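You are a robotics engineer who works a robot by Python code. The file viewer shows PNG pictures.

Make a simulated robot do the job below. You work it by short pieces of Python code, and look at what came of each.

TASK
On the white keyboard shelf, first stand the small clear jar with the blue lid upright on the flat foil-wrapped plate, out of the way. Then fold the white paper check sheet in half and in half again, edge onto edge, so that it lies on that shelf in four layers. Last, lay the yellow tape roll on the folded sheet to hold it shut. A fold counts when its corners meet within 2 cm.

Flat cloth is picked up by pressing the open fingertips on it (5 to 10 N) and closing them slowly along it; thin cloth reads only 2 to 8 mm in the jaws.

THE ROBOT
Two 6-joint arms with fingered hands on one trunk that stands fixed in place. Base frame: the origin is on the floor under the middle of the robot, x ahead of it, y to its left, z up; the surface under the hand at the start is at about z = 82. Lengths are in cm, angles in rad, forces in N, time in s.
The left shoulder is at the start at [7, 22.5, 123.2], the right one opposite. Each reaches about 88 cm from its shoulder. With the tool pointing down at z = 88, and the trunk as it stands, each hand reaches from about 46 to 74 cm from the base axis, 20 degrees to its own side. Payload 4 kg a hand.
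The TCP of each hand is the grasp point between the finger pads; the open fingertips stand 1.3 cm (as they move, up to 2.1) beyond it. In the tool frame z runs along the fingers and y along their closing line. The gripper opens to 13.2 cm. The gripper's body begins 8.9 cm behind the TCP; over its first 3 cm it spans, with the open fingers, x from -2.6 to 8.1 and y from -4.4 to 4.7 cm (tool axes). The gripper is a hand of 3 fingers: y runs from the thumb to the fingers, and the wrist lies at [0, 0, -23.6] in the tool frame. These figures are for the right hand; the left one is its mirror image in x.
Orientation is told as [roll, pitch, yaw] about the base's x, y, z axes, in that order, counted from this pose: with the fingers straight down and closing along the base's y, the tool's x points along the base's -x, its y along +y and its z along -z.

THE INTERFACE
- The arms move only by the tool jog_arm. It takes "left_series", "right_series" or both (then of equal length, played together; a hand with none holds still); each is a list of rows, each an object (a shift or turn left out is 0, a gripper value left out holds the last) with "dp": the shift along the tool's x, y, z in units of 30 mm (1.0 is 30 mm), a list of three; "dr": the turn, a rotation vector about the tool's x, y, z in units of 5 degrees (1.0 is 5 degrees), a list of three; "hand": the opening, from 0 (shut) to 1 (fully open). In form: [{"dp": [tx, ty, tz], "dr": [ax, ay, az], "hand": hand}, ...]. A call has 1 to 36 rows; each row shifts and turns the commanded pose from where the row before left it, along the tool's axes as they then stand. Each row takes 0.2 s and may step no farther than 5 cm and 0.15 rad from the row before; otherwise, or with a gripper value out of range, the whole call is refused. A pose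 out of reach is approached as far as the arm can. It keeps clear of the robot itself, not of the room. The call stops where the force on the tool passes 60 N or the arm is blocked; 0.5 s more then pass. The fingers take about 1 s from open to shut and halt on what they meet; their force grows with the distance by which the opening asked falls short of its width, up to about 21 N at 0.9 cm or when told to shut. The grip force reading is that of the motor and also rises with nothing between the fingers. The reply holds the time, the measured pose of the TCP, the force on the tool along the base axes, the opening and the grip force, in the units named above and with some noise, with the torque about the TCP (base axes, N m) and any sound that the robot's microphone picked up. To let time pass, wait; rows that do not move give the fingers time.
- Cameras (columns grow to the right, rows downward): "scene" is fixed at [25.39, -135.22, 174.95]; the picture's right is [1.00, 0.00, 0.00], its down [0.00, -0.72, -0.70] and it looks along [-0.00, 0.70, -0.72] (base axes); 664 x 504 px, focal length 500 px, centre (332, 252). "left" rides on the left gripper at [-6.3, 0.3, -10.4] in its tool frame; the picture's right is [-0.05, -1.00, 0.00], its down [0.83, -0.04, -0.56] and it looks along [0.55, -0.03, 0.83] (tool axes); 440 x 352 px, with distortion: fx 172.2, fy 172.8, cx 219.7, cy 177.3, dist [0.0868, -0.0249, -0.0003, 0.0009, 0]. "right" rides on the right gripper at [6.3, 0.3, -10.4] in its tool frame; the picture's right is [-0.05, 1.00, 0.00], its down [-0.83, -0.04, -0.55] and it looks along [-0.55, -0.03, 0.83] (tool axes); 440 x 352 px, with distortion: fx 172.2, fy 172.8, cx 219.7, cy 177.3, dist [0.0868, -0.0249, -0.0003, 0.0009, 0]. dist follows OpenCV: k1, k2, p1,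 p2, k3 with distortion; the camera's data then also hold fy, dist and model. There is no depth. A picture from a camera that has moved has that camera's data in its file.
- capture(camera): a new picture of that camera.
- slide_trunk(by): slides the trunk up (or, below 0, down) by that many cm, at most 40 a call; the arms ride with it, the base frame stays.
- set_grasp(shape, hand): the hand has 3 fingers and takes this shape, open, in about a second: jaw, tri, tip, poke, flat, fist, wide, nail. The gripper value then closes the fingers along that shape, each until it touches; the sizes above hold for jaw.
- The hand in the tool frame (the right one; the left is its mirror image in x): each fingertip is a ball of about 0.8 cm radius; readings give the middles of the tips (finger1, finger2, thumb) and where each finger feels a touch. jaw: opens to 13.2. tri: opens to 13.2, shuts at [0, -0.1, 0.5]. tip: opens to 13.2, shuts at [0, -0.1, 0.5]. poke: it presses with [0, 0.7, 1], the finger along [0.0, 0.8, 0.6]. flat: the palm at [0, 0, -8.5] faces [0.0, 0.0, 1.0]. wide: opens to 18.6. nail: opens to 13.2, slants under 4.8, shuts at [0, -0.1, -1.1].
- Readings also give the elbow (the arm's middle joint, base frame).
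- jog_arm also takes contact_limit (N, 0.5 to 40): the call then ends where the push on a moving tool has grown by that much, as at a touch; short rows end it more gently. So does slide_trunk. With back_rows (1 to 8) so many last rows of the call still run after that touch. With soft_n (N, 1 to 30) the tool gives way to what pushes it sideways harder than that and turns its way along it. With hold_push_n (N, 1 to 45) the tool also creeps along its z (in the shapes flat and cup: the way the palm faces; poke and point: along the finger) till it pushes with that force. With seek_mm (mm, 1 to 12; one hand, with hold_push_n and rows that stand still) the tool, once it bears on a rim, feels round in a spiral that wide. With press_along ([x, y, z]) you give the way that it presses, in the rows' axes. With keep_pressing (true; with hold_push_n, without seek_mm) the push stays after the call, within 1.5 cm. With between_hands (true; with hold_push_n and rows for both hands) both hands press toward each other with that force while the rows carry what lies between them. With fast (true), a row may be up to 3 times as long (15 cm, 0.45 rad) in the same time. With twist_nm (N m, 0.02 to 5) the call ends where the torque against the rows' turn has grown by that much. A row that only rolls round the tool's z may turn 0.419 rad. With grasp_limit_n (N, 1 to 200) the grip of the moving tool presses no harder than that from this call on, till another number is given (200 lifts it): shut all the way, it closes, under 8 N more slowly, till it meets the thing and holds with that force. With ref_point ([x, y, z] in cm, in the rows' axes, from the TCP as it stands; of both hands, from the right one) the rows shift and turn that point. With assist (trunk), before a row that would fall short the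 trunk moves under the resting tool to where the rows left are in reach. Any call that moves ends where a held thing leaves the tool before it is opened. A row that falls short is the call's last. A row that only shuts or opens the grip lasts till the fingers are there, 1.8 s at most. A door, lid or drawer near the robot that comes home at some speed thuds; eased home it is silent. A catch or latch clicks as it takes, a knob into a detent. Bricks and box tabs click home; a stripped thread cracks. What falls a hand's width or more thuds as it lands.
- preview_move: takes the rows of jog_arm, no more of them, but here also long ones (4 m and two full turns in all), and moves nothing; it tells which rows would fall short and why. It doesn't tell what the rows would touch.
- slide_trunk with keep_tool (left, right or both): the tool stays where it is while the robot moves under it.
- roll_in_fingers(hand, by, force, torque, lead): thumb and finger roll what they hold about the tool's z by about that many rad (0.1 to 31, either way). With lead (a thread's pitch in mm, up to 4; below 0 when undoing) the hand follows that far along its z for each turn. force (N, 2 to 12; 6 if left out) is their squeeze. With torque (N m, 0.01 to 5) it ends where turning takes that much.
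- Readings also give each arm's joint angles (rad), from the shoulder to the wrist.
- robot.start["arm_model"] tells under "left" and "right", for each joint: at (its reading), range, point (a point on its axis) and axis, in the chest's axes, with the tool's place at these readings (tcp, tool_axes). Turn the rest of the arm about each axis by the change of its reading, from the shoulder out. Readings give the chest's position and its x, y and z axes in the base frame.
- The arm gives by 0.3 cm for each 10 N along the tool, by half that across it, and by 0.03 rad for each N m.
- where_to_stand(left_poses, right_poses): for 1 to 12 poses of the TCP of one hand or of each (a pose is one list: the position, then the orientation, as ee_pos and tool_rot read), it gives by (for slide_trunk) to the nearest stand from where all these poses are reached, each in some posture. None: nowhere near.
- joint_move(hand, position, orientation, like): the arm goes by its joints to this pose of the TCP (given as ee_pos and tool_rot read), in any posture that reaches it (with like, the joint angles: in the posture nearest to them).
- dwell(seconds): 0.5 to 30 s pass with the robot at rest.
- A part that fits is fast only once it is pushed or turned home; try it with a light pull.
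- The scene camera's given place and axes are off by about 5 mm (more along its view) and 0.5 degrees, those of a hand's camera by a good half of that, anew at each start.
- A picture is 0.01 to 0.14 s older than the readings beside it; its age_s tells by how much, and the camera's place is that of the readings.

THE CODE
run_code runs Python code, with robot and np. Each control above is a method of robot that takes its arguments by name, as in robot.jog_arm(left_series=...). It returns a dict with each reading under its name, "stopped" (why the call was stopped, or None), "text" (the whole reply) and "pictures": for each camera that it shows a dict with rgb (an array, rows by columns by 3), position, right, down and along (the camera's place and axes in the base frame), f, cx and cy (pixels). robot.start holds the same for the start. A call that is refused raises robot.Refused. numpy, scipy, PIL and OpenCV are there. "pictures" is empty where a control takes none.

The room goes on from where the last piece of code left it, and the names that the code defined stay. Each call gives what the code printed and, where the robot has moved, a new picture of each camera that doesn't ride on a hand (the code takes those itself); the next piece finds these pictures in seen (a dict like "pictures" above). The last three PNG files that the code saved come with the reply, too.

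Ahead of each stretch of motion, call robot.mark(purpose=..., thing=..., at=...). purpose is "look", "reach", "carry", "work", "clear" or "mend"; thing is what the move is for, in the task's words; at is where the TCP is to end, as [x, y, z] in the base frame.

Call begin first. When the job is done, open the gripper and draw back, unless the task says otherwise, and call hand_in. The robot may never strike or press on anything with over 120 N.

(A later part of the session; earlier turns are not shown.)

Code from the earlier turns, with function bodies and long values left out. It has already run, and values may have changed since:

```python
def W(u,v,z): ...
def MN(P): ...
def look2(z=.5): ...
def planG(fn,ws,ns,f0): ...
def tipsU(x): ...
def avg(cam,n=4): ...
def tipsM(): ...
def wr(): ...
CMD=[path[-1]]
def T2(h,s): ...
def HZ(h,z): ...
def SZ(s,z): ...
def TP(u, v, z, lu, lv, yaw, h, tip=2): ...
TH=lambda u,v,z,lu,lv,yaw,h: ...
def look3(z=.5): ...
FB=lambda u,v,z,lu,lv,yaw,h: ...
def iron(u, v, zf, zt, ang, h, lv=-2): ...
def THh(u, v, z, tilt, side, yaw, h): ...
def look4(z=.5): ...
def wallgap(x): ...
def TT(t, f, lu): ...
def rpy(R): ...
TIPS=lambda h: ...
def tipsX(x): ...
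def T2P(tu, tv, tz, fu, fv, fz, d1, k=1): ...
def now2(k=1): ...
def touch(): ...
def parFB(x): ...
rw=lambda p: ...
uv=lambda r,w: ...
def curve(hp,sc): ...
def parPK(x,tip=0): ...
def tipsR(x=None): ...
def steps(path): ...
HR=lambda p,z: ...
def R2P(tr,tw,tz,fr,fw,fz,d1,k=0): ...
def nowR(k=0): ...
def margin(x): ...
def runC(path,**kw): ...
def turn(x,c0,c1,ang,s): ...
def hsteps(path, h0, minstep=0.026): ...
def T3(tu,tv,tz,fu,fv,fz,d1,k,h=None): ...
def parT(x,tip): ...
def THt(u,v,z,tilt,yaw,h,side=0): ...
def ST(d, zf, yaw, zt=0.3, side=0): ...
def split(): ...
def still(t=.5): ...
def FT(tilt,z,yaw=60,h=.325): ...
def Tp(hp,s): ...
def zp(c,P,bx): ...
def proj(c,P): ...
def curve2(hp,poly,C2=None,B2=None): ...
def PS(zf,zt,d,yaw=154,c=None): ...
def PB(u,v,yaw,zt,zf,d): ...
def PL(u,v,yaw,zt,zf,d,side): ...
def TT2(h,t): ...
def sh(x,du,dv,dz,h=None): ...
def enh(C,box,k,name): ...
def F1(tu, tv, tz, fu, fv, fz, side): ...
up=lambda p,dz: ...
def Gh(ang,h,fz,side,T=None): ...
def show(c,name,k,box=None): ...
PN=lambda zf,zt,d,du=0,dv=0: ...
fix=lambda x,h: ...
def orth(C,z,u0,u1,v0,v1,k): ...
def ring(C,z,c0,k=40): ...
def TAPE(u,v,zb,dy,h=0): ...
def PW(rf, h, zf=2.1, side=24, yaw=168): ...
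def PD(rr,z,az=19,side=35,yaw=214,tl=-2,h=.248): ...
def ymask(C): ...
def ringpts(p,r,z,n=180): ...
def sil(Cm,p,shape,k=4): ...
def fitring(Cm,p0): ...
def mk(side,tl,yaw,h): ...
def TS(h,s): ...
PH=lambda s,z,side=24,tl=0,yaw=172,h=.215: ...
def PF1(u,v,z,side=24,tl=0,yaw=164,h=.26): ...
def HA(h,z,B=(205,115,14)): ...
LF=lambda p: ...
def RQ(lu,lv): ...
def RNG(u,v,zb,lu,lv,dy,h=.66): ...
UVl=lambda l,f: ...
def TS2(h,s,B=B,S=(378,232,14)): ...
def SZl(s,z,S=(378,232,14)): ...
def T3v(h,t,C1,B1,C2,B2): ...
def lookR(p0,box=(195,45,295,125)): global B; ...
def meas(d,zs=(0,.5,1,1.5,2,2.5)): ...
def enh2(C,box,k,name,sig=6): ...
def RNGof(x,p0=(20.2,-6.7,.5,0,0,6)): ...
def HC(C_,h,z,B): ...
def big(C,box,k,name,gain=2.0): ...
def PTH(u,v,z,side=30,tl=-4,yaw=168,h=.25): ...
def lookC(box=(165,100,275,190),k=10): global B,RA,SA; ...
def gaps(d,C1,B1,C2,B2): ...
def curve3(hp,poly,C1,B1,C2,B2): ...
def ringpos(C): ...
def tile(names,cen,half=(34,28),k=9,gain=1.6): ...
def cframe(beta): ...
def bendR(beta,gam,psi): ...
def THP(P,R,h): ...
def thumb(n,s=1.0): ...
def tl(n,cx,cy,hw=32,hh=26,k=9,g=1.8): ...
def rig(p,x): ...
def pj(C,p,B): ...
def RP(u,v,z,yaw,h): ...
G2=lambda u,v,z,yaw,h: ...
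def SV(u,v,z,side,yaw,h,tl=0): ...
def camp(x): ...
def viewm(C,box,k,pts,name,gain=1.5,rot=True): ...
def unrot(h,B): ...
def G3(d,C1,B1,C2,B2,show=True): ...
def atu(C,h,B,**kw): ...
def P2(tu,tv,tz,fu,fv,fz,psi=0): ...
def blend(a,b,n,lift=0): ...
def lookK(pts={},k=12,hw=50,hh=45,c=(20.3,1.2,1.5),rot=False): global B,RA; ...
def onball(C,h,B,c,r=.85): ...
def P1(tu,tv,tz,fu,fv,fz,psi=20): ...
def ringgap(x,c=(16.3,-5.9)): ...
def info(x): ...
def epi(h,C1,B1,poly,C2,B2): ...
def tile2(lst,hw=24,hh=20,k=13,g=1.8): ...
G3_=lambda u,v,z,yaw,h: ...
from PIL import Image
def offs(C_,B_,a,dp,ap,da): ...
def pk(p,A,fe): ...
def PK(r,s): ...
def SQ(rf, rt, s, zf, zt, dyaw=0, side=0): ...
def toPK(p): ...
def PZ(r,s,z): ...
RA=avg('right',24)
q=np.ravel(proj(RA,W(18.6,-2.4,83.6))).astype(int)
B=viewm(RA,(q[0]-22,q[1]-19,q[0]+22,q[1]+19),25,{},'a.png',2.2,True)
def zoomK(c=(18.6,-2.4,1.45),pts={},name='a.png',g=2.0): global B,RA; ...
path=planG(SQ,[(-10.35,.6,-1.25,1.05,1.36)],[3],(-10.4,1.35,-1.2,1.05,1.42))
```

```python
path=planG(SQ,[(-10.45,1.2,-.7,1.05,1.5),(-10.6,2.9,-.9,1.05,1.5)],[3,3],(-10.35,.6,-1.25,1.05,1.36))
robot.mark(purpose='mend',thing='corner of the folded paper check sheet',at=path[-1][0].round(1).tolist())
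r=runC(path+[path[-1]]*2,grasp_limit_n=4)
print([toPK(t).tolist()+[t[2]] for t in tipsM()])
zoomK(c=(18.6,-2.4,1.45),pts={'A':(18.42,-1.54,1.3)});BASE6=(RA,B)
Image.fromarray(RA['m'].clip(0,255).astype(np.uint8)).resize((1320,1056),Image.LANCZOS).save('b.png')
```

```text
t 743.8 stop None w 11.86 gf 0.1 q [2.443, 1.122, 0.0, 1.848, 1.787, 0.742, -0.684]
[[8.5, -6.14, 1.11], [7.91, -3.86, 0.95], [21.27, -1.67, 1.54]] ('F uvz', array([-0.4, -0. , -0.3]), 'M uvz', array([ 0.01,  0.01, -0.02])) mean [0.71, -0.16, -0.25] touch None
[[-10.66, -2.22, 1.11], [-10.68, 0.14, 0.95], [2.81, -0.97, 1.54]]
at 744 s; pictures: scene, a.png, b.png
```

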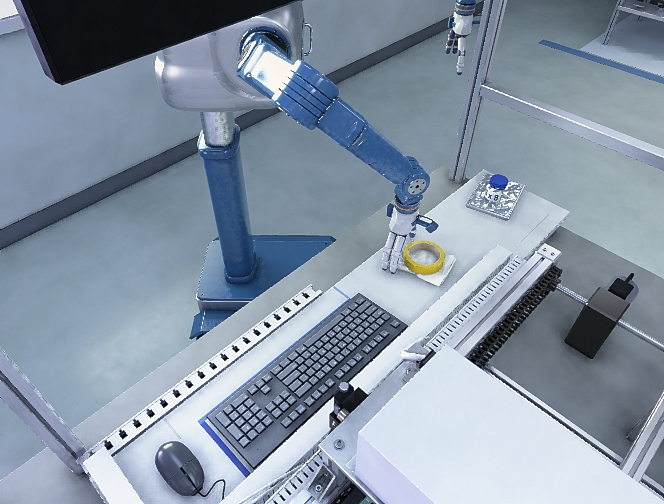

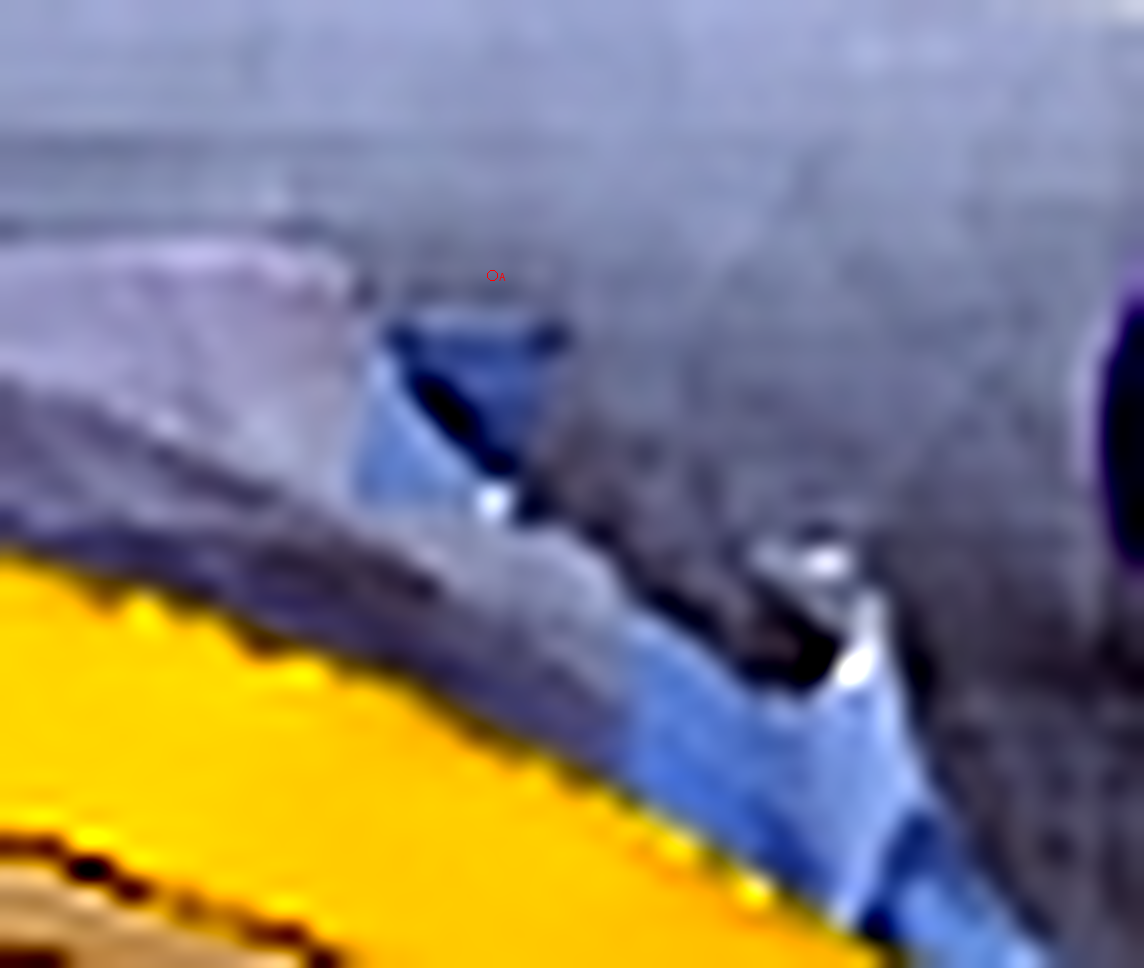

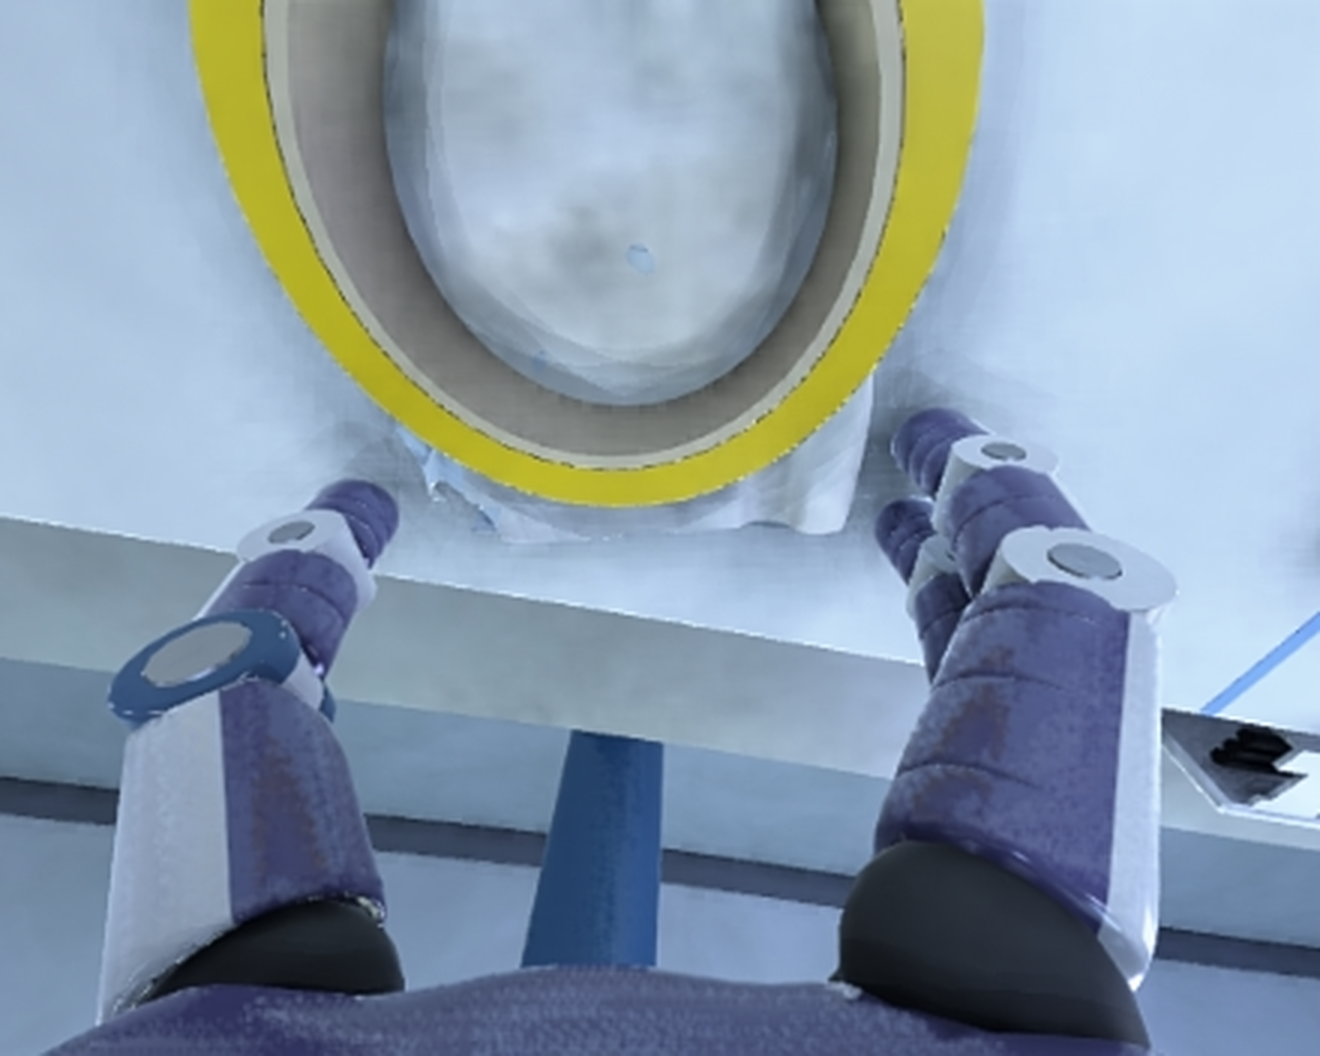

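```python
for n,h,z in (('A',(575,325),1.3),('tip',(755,550),1.2),('tip',(755,550),1.5),('tip',(755,550),1.8),('T',(875,600),1.8),('Da',(330,255),2.3),('D',(590,565),1.85)):
    p=HC(RA,unrot(h,B),z,B);print(n,p,toPK(p))
print(camp(CMD[0]),toPK(camp(CMD[0])))
for n,h,z in (('E',(840,530),1.2),('n1',(870,410),1.0)):
    p=HC(RA,h,z,(0,0,3));print(n,p,toPK(p))
print(fitring(RA,np.array([15.9,-9.2,1.1,0,0])))
S=avg('scene',8);BS=big(S,(421-60,256-45,421+60,256+45),8,'c.png',1.3)
```

```text
A [18.7, -1.69] [ 0.31 -0.37]
tip [19.32, -2.42] [ 0.74 -1.22]
tip [19.2, -2.62] [ 0.57 -1.39]
tip [19.08, -2.83] [ 0.4  -1.56]
T [19.45, -2.94] [ 0.74 -1.76]
Da [17.6, -2.34] [-0.91 -0.73]
D [18.55, -3.03] [-0.16 -1.63]
[15.7 -9.5 12.1] [-4.49 -7.22]
E [9.53, -3.67] [-9.07 -0.07]
n1 [10.01, -6.66] [-9.32 -3.09]
(array([16.19, -9.47,  1.09,  1.16,  0.98]), 755)
at 744 s; pictures: c.png
```

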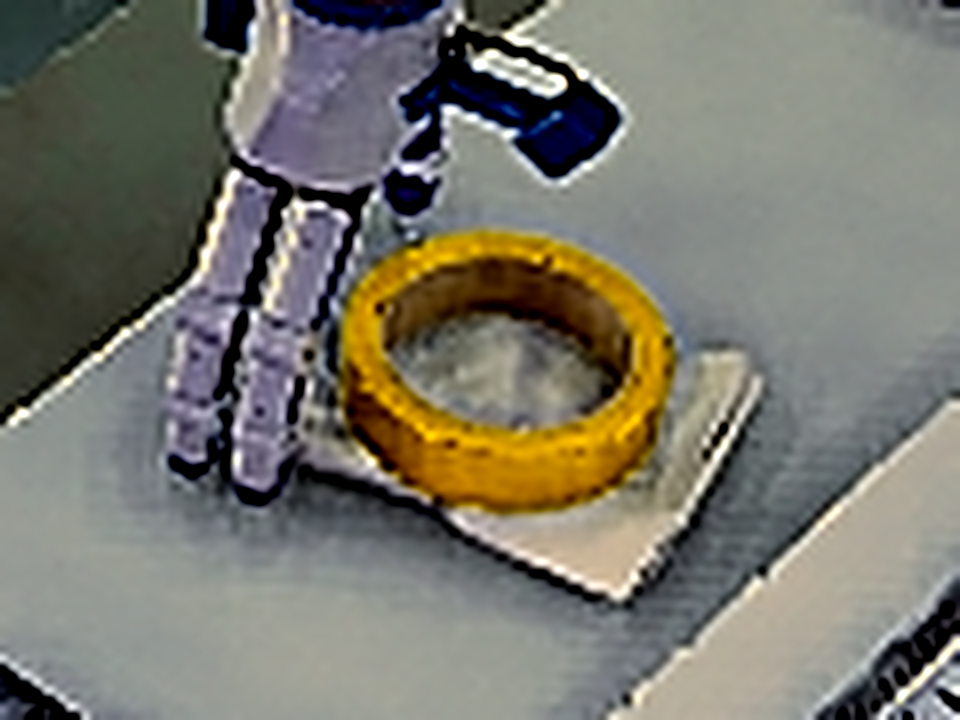

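```python
RC=(16.2,-9.45)
x0=CMD[0];xa=SQ(-10.6,2.9,-.9,4.9,5.3)
V1_=SV(16.6,-5.6,6.0,25,198,.55);V2_=SV(14.8,-4.6,6.1,68,208,.35);V3_=SV(12.6,-4.6,6.0,58,227,.35)
for x in (V1_,V2_,V3_): info(x);print('  ring',ringgap(x,RC))
path=blend(x0,xa,4)+blend(xa,V1_,17,.5)
print(min(margin(x)[0] for x in path),steps(path),[ringgap(x,RC) for x in path],min(wallgap(x) for x in path))
robot.mark(purpose='look',thing='corners of the folded paper check sheet',at=V1_[0].round(1).tolist())
r=runC(path+[path[-1]],grasp_limit_n=4)
RA=avg('right',16);q=np.ravel(proj(RA,W(18.6,-2.4,83.5))).astype(int)
B=viewm(RA,(max(q[0]-42,0),max(q[1]-35,0),q[0]+42,q[1]+35),14,{},'a.png',1.8,True);RA31,B31=RA,B
Image.fromarray(RA['m'].clip(0,255).astype(np.uint8)).resize((1320,1056),Image.LANCZOS).save('b.png')
```

```text
(0.72, 1.99) 0.55 [[18.81, -9.54, 5.01], [16.71, -10.22, 6.04], [15.03, -1.33, 5.62]] cam [26.3 -2.8 12.8] wrist [0.4  0.13 0.91] ring 0.69
  ring 0.69
(0.5, 1.85) 0.35 [[16.24, -7.36, 4.77], [15.43, -7.79, 7.04], [12.94, -1.93, 5.94]] cam [25.5  0.8  4.2] wrist [0.82 0.44 0.37] ring 0.45
  ring 0.45
(0.49, 1.3) 0.35 [[15.01, -6.57, 4.69], [14.13, -7.52, 6.76], [9.99, -2.66, 5.78]] cam [21.1  4.1  6.2] wrist [0.58 0.62 0.53] ring 0.37
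  ring 0.37
0.33 0.124 [2.67, 2.67, 2.72, 2.93, 2.6, 2.21, 1.83, 1.53, 1.43, 1.53, 1.62, 1.66, 1.65, 1.59, 1.49, 1.36, 1.21, 1.06, 0.92, 0.79, 0.69] 10.04
t 748.7 stop None w 7.24 gf 0.1 q [2.253, 0.527, 0.0, 1.765, 1.984, 0.836, -2.098]
[[18.73, -9.44, 4.94], [16.61, -10.13, 5.92], [14.93, -1.36, 5.43]] ('F uvz', array([ 0.5, -0.2,  0.1]), 'M uvz', array([0.02, 0.01, 0.05])) mean None touch None
at 749 s; pictures: scene, a.png, b.png
```

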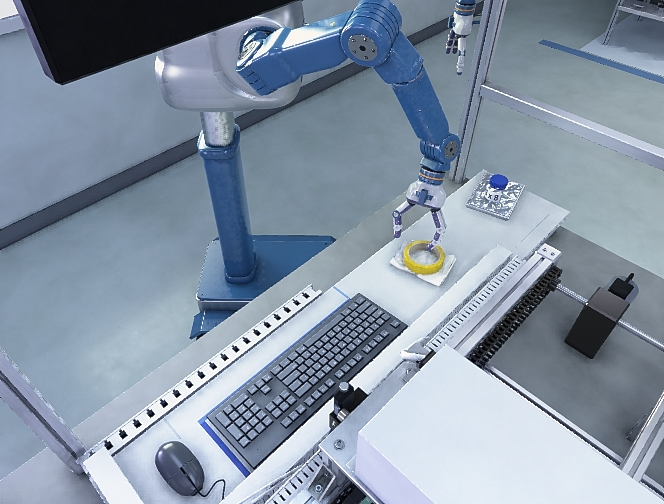

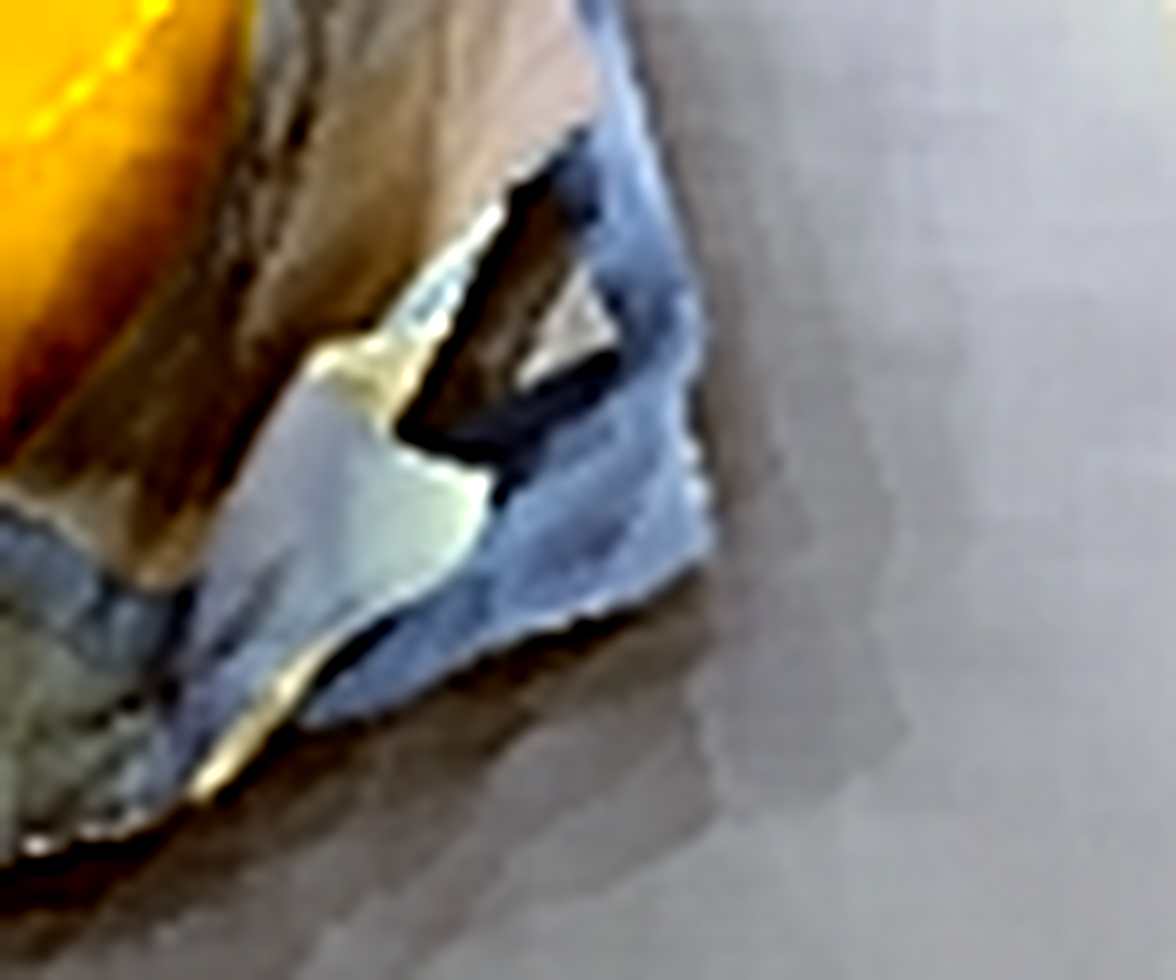

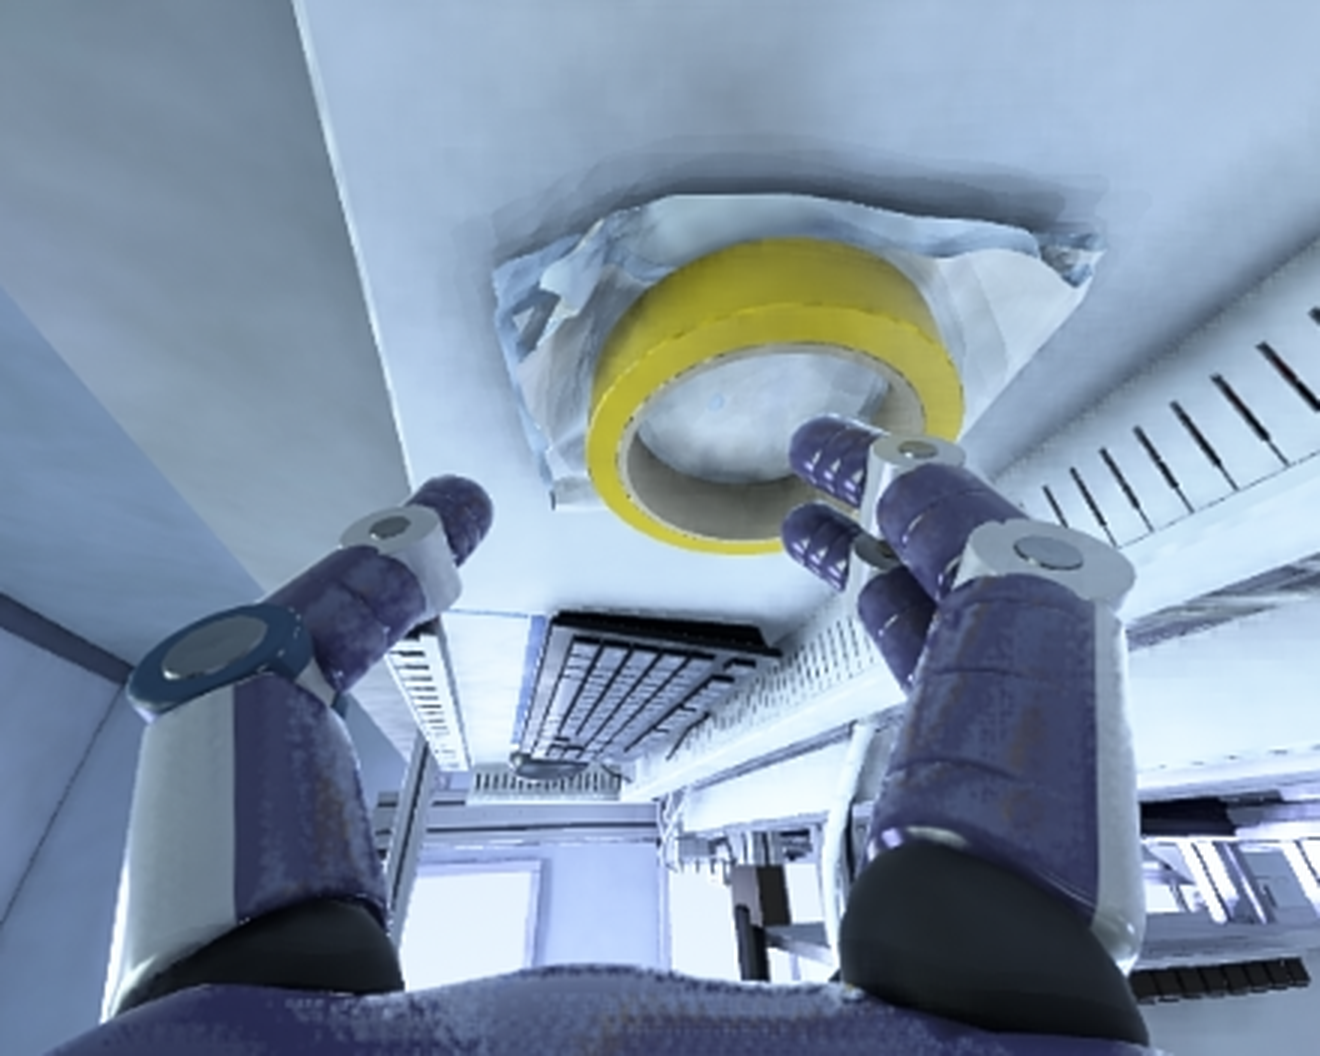

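```python
path=blend(CMD[0],V2_,10,.2)
print(min(margin(x)[0] for x in path),steps(path),[ringgap(x,RC) for x in path],[camp(x)[2] for x in path])
robot.mark(purpose='look',thing='corners of the folded paper check sheet',at=V2_[0].round(1).tolist())
r=runC(path+[path[-1]],grasp_limit_n=4)
RA=avg('right',16);q=np.ravel(proj(RA,W(18.4,-2.4,83.5))).astype(int)
B=viewm(RA,(max(q[0]-60,0),max(q[1]-45,0),q[0]+60,q[1]+45),11,{},'a.png',1.6,True);RA32,B32=RA,B
Image.fromarray(RA['m'].clip(0,255).astype(np.uint8)).rotate(180).resize((1320,1056),Image.LANCZOS).save('b.png')
```

```text
0.5 0.095 [0.71, 0.74, 0.76, 0.77, 0.75, 0.7, 0.63, 0.56, 0.5, 0.45] [np.float64(12.3), np.float64(11.7), np.float64(10.9), np.float64(9.9), np.float64(8.8), np.float64(7.7), np.float64(6.6), np.float64(5.6), np.float64(4.8), np.float64(4.2)]
t 751.0 stop None w 4.74 gf 0.0 q [1.871, 0.096, 0.0, 1.646, 1.84, 1.264, -1.763]
[[16.28, -7.56, 4.77], [15.37, -7.82, 7.1], [12.98, -2.1, 5.91]] ('F uvz', array([0.6, 0.1, 0.4]), 'M uvz', array([-0.01, -0.01, -0.03])) mean None touch None
at 751 s; pictures: scene, a.png, b.png
```

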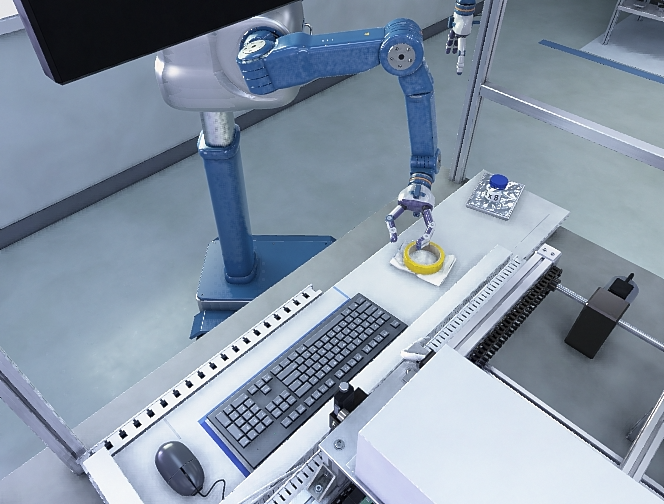

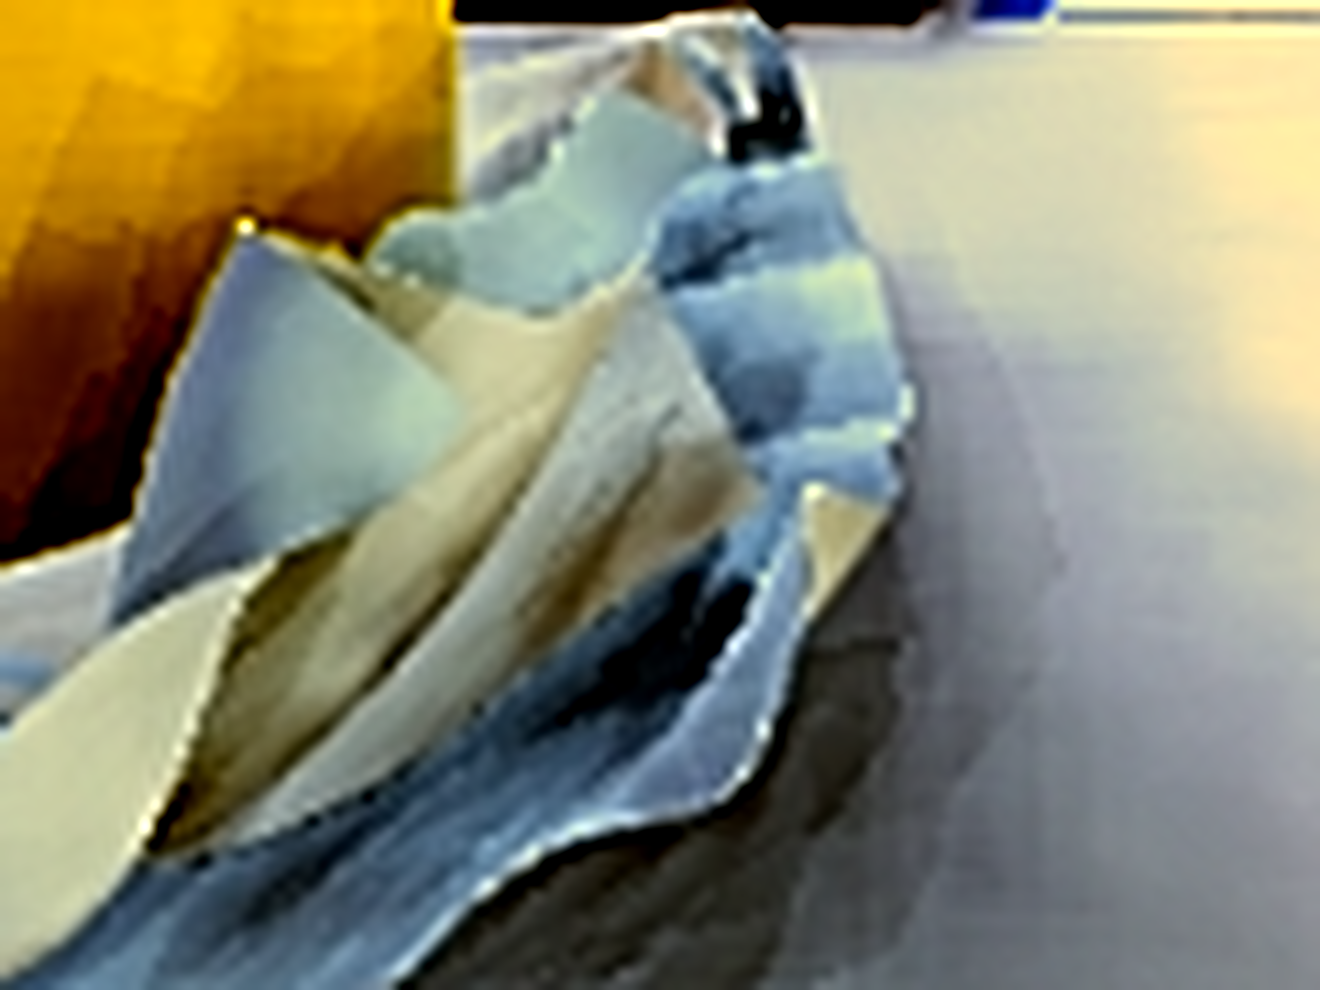

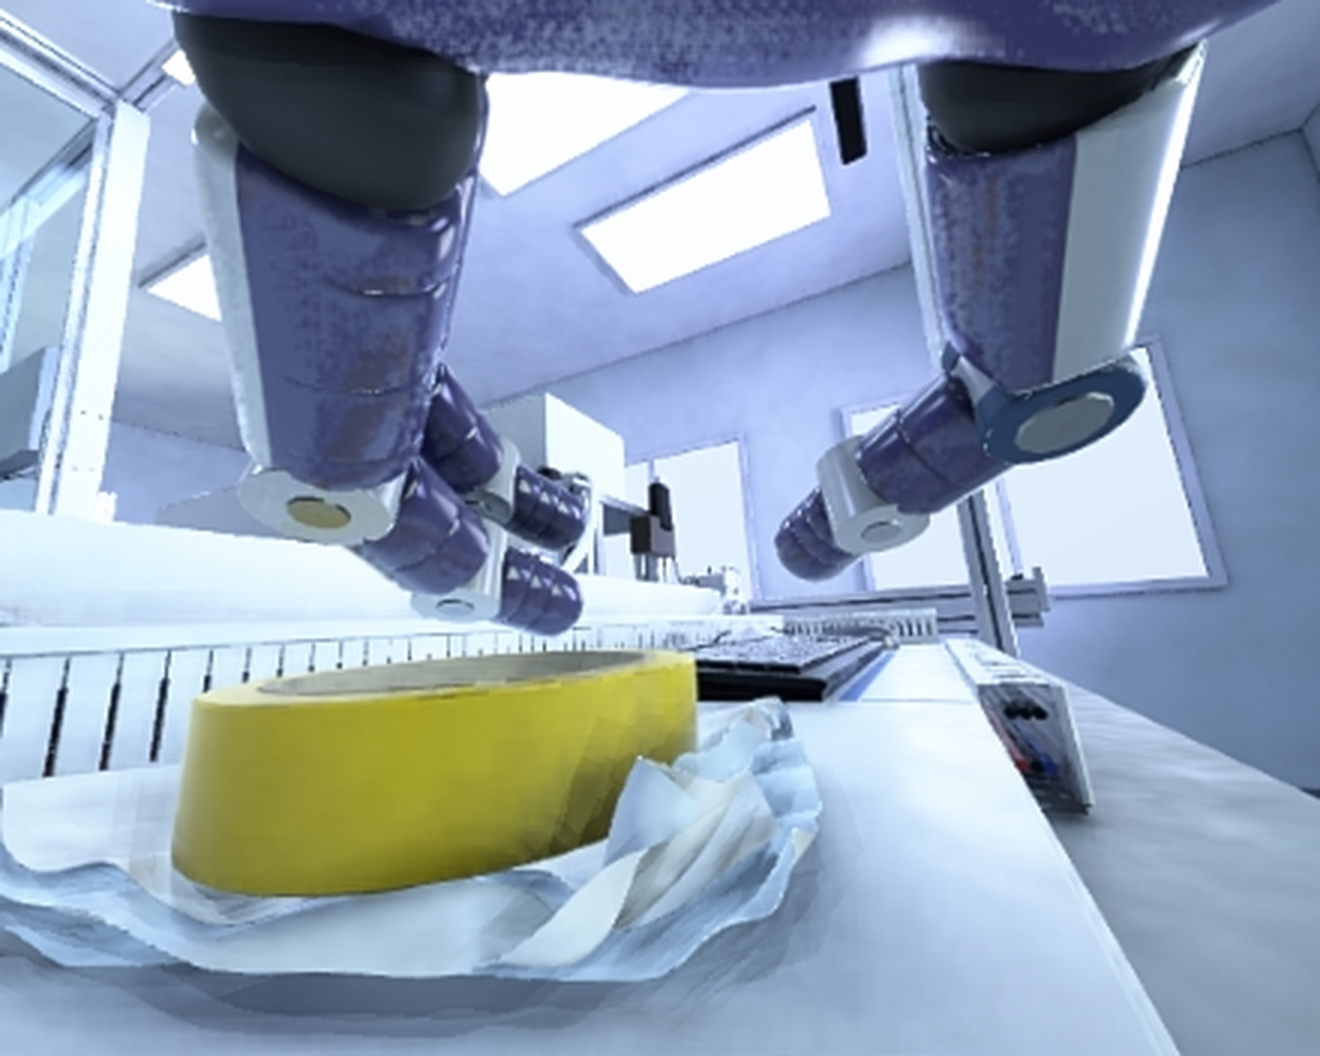

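```python
P=G3({'A':((715,550),(810,485)),'Ap':((622,345),(768,490)),'Dp':((492,480),(470,418)),'Da':((600,95),(612,88)),'T':((320,360),(245,228))},RA31,B31,RA32,B32)
# top layer's outline in the low view, traced against its outline from above
low=[(612,88),(570,130),(540,180),(490,205),(440,208),(400,218),(368,258)]
top=[(600,95),(560,135),(505,190),(440,250),(385,320),(330,340),(300,375),(240,450),(185,575),(150,590)]
print(epi(low,RA32,B32,top,RA31,B31))
C6,B6=BASE6
P6=G3({'A':((715,550),(575,325)),'Dp':((492,480),(755,550)),'Da':((600,95),(330,255))},RA31,B31,C6,B6)
q=np.ravel(proj(RA31,W(18.2,-2.6,83.9))).astype(int)
Bt=viewm(RA31,(q[0]-32,q[1]-30,q[0]+32,q[1]+30),18,{k:v for k,v in P.items()},'b.png',1.2,True)
```

```text
A [18.96, -1.7, 1.57] 0.06
Ap [17.62, -2.16, 1.12] 0.0
Dp [19.01, -2.82, 1.72] 0.0
Da [17.42, -2.58, 2.62] 0.15
T [19.02, -3.71, 2.3] 0.01
A Ap 3D 1.49  2D 1.42
A Dp 3D 1.13  2D 1.12
A Da 3D 2.06  2D 1.77
Ap Dp 3D 1.65  2D 1.54
Ap Da 3D 1.57  2D 0.47
Dp Da 3D 1.84  2D 1.61
[[17.61 -2.65  2.59  0.  ]
 [17.76 -2.81  2.44  0.  ]
 [17.83 -2.93  2.25  0.  ]
 [18.02 -3.1   2.19  0.  ]
 [18.26 -3.22  2.23  0.  ]
 [18.45 -3.32  2.23  0.  ]
 [18.55 -3.42  2.1   0.  ]]
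A [18.73, -1.69, 1.24] 0.04
Dp [19.08, -2.83, 1.81] 0.01
Da [17.47, -2.53, 2.7] 0.1
A Dp 3D 1.32  2D 1.19
A Da 3D 2.10  2D 1.51
Dp Da 3D 1.86  2D 1.64
at 751 s; pictures: b.png
```

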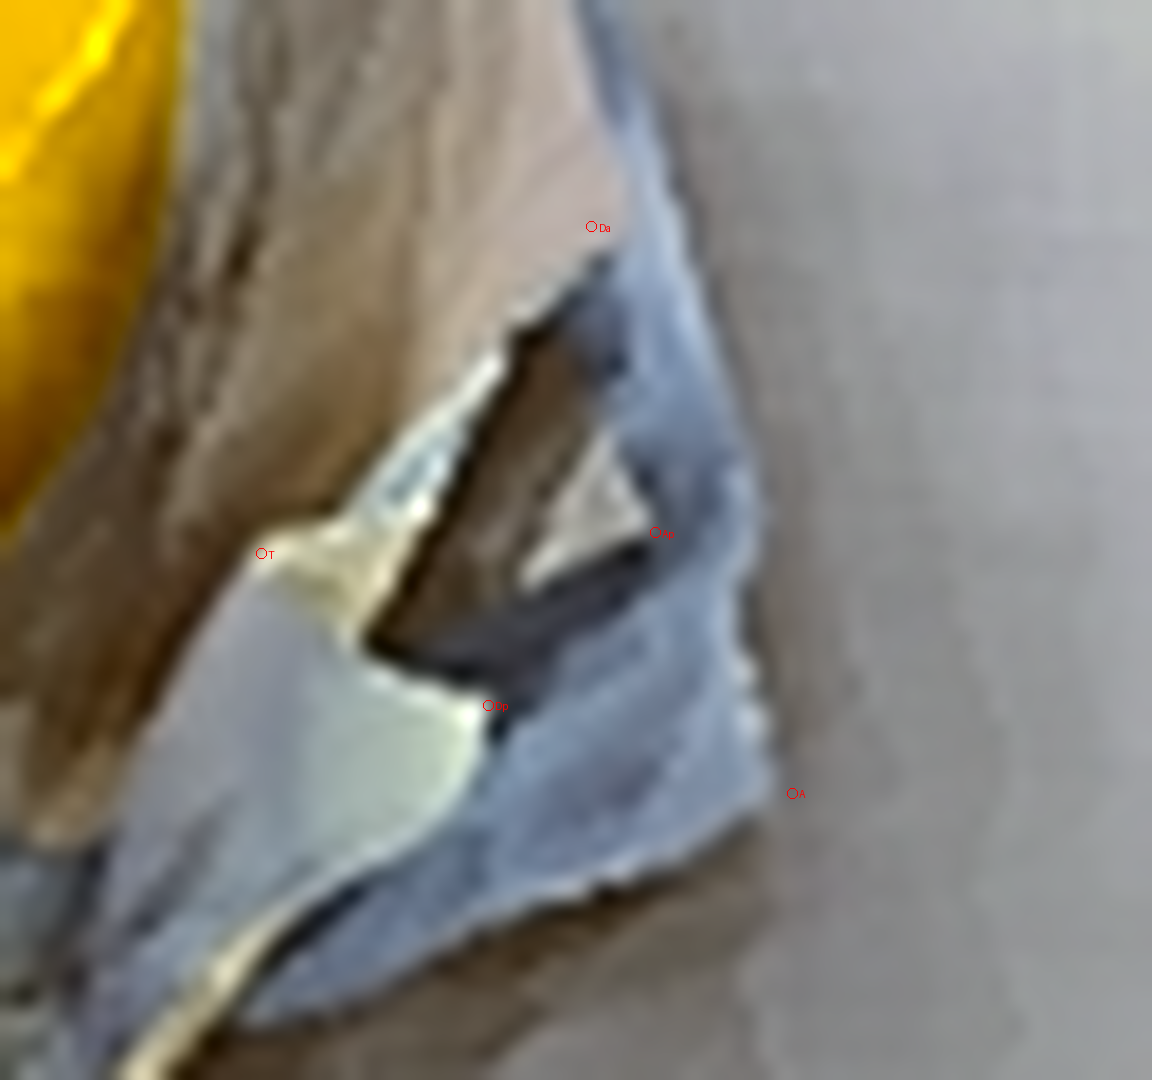

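```python
print(epi([(810,485),(765,745),(720,800),(885,510)],RA32,B32,[(690,300),(690,380),(700,480),(715,550),(620,600),(480,650),(310,720)],RA31,B31))
P7=G3({'A':((810,485),(575,325)),'Dp':((470,418),(755,550)),'Da':((612,88),(330,255)),'D':((400,218),(600,580))},RA32,B32,C6,B6)
print(epi([(612,88),(720,150)],RA32,B32,[(570,0),(590,50),(602,95),(585,130),(505,190)],RA31,B31))
q=np.ravel(proj(RA31,W(22.2,-14.5,83.3))).astype(int)
BM1=viewm(RA31,(q[0]-35,q[1]-28,q[0]+35,q[1]+28),16,{},'a.png',1.8,True)
q=np.ravel(proj(RA32,W(22.2,-14.5,83.3))).astype(int);print(q)
BM2=viewm(RA32,(370,40,440,130),12,{},'b.png',1.8,True)
S=avg('scene',24);BS=big(S,(421+15,256-15,421+50,256+15),28,'c.png',1.6)
```

```text
[[18.26 -1.82  1.37  0.  ]
 [18.67 -1.97  0.72  0.  ]
 [18.71 -2.14  0.55  0.  ]
 [17.26 -1.79  0.97  0.  ]]
A [18.64, -1.77, 1.47] 0.04
Dp [19.11, -2.79, 1.75] 0.0
Da [17.53, -2.64, 2.6] 0.05
D [18.46, -3.32, 2.22] 0.01
A Dp 3D 1.16  2D 1.12
A Da 3D 1.81  2D 1.41
A D 3D 1.73  2D 1.56
Dp Da 3D 1.80  2D 1.59
Dp D 3D 0.96  2D 0.84
Da D 3D 1.21  2D 1.15
[[17.69 -2.63  2.6   0.  ]
 [16.86 -2.42  2.21  0.  ]]
[452  62]
at 751 s; pictures: a.png, b.png, c.png
```

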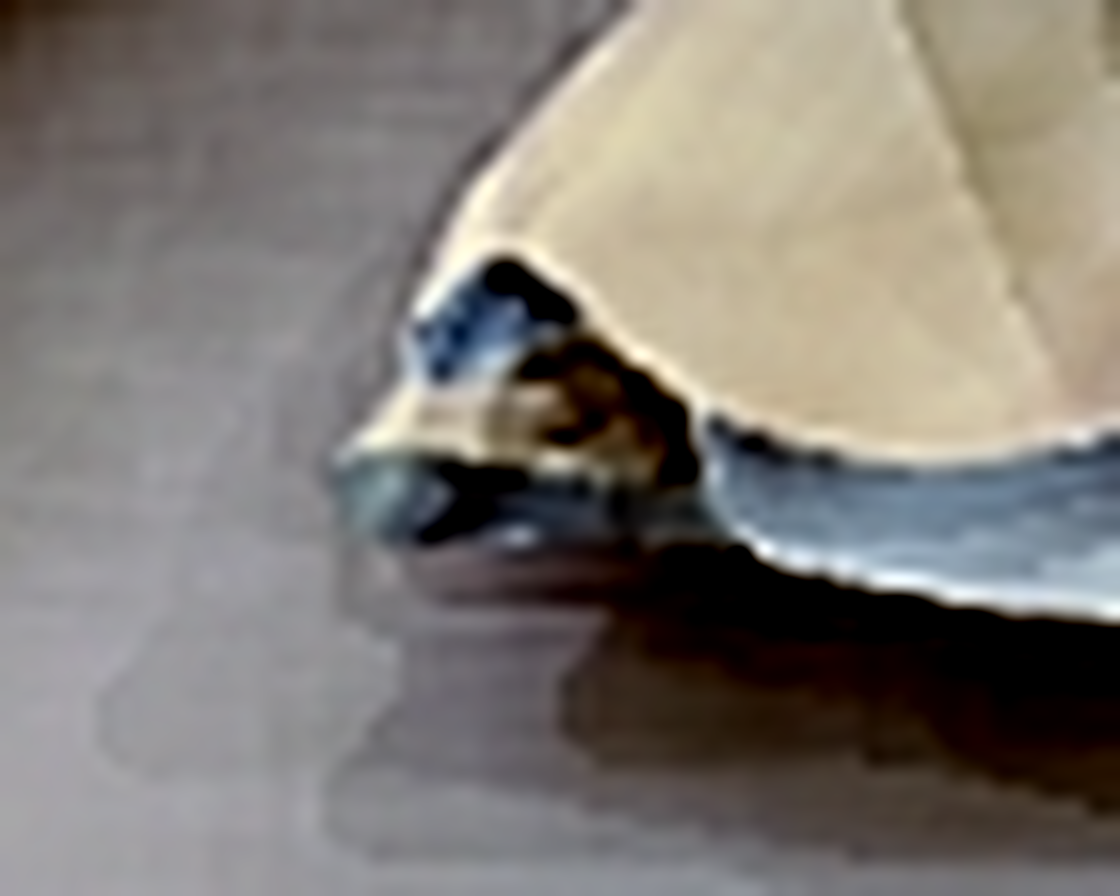

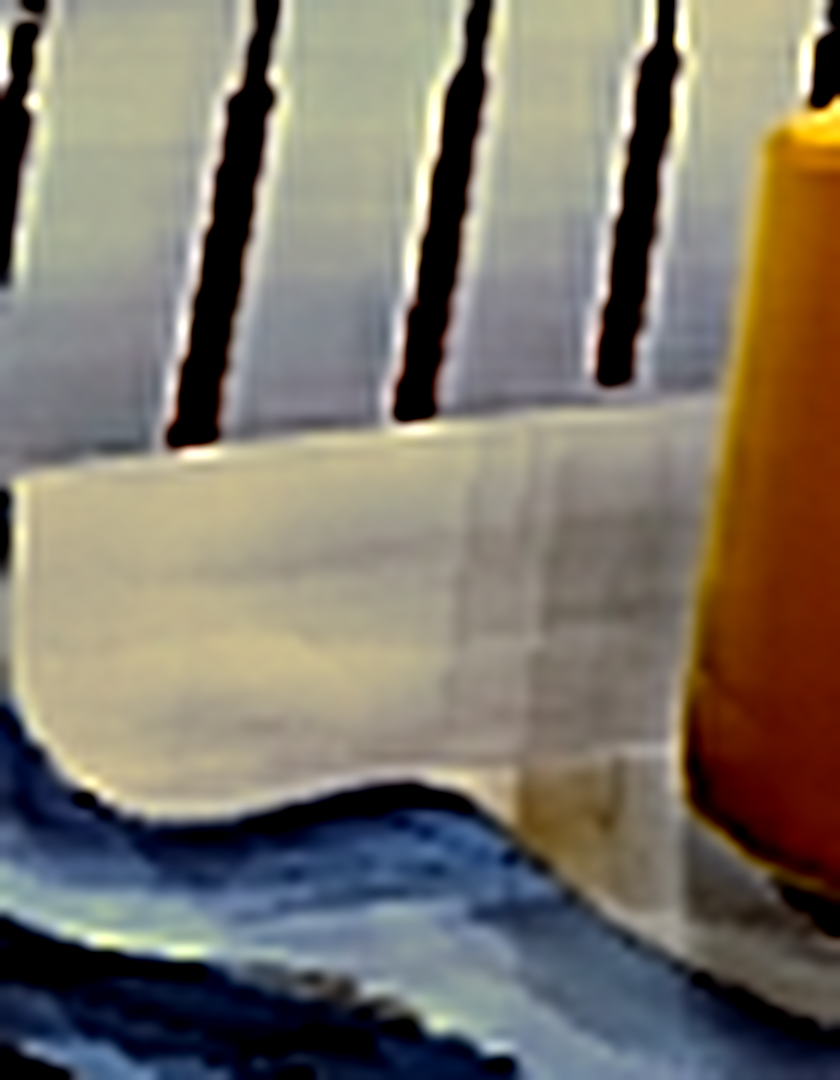

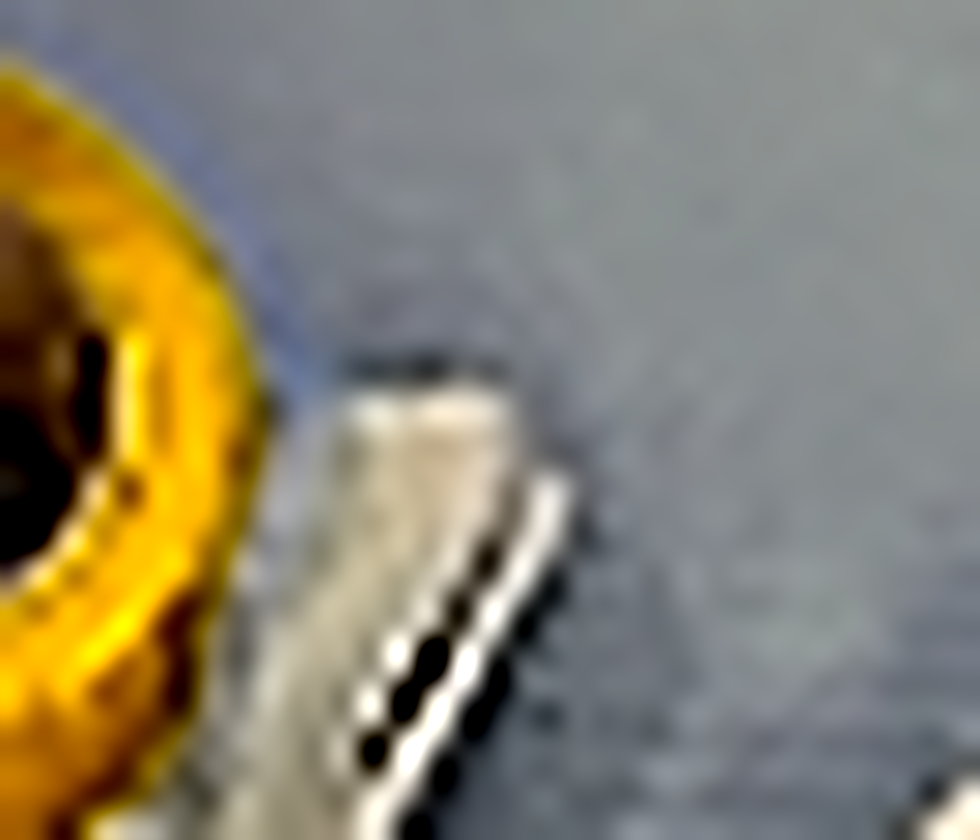

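```python
V3_=SV(12.3,-4.5,6.05,62,228,.35);info(V3_)
path=blend(CMD[0],V3_,6,.1)
print(min(margin(x)[0] for x in path),steps(path),[ringgap(x,RC) for x in path],[float(camp(x)[2]) for x in path])
robot.mark(purpose='look',thing='corners of the folded paper check sheet',at=V3_[0].round(1).tolist())
r=runC(path+[path[-1]],grasp_limit_n=4)
RA=avg('right',16);q=np.ravel(proj(RA,W(18.3,-2.4,83.8))).astype(int);print(q)
B=viewm(RA,(max(q[0]-62,0),max(q[1]-48,0),q[0]+62,q[1]+48),11,{},'a.png',1.6,True);RA33,B33=RA,B
viewm(RA,(max(q[0]-62,0),max(q[1]-48,0),q[0]+62,q[1]+48),11,{'A':(18.68,-1.73,1.4),'Ap':(17.62,-2.16,1.12),'Dp':(19.05,-2.8,1.75),'Da':(17.55,-2.6,2.6),'D':(18.46,-3.32,2.22)},'c.png',1.6,True)
Image.fromarray(RA['m'].clip(0,255).astype(np.uint8)).rotate(180).resize((1320,1056),Image.LANCZOS).save('b.png')
```

```text
(0.49, 1.29) 0.35 [[14.69, -6.5, 4.73], [13.92, -7.35, 6.88], [9.65, -2.61, 5.85]] cam [20.6  4.3  5.4] wrist [0.59 0.66 0.47] ring 0.41
0.49 0.074 [0.47, 0.5, 0.51, 0.49, 0.44, 0.41] [4.3, 4.6, 4.9, 5.1, 5.3, 5.4]
t 752.9 stop None w 4.74 gf 0.0 q [1.991, 0.234, 0.0, 2.019, 1.286, 1.189, -1.525]
[[14.68, -6.67, 4.65], [13.76, -7.4, 6.87], [9.62, -2.76, 5.75]] ('F uvz', array([ 0. , -0.3, -0.3]), 'M uvz', array([ 0.03,  0.  , -0.03])) mean None touch None
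[278  54]
at 753 s; pictures: scene, a.png, c.png, b.png
```

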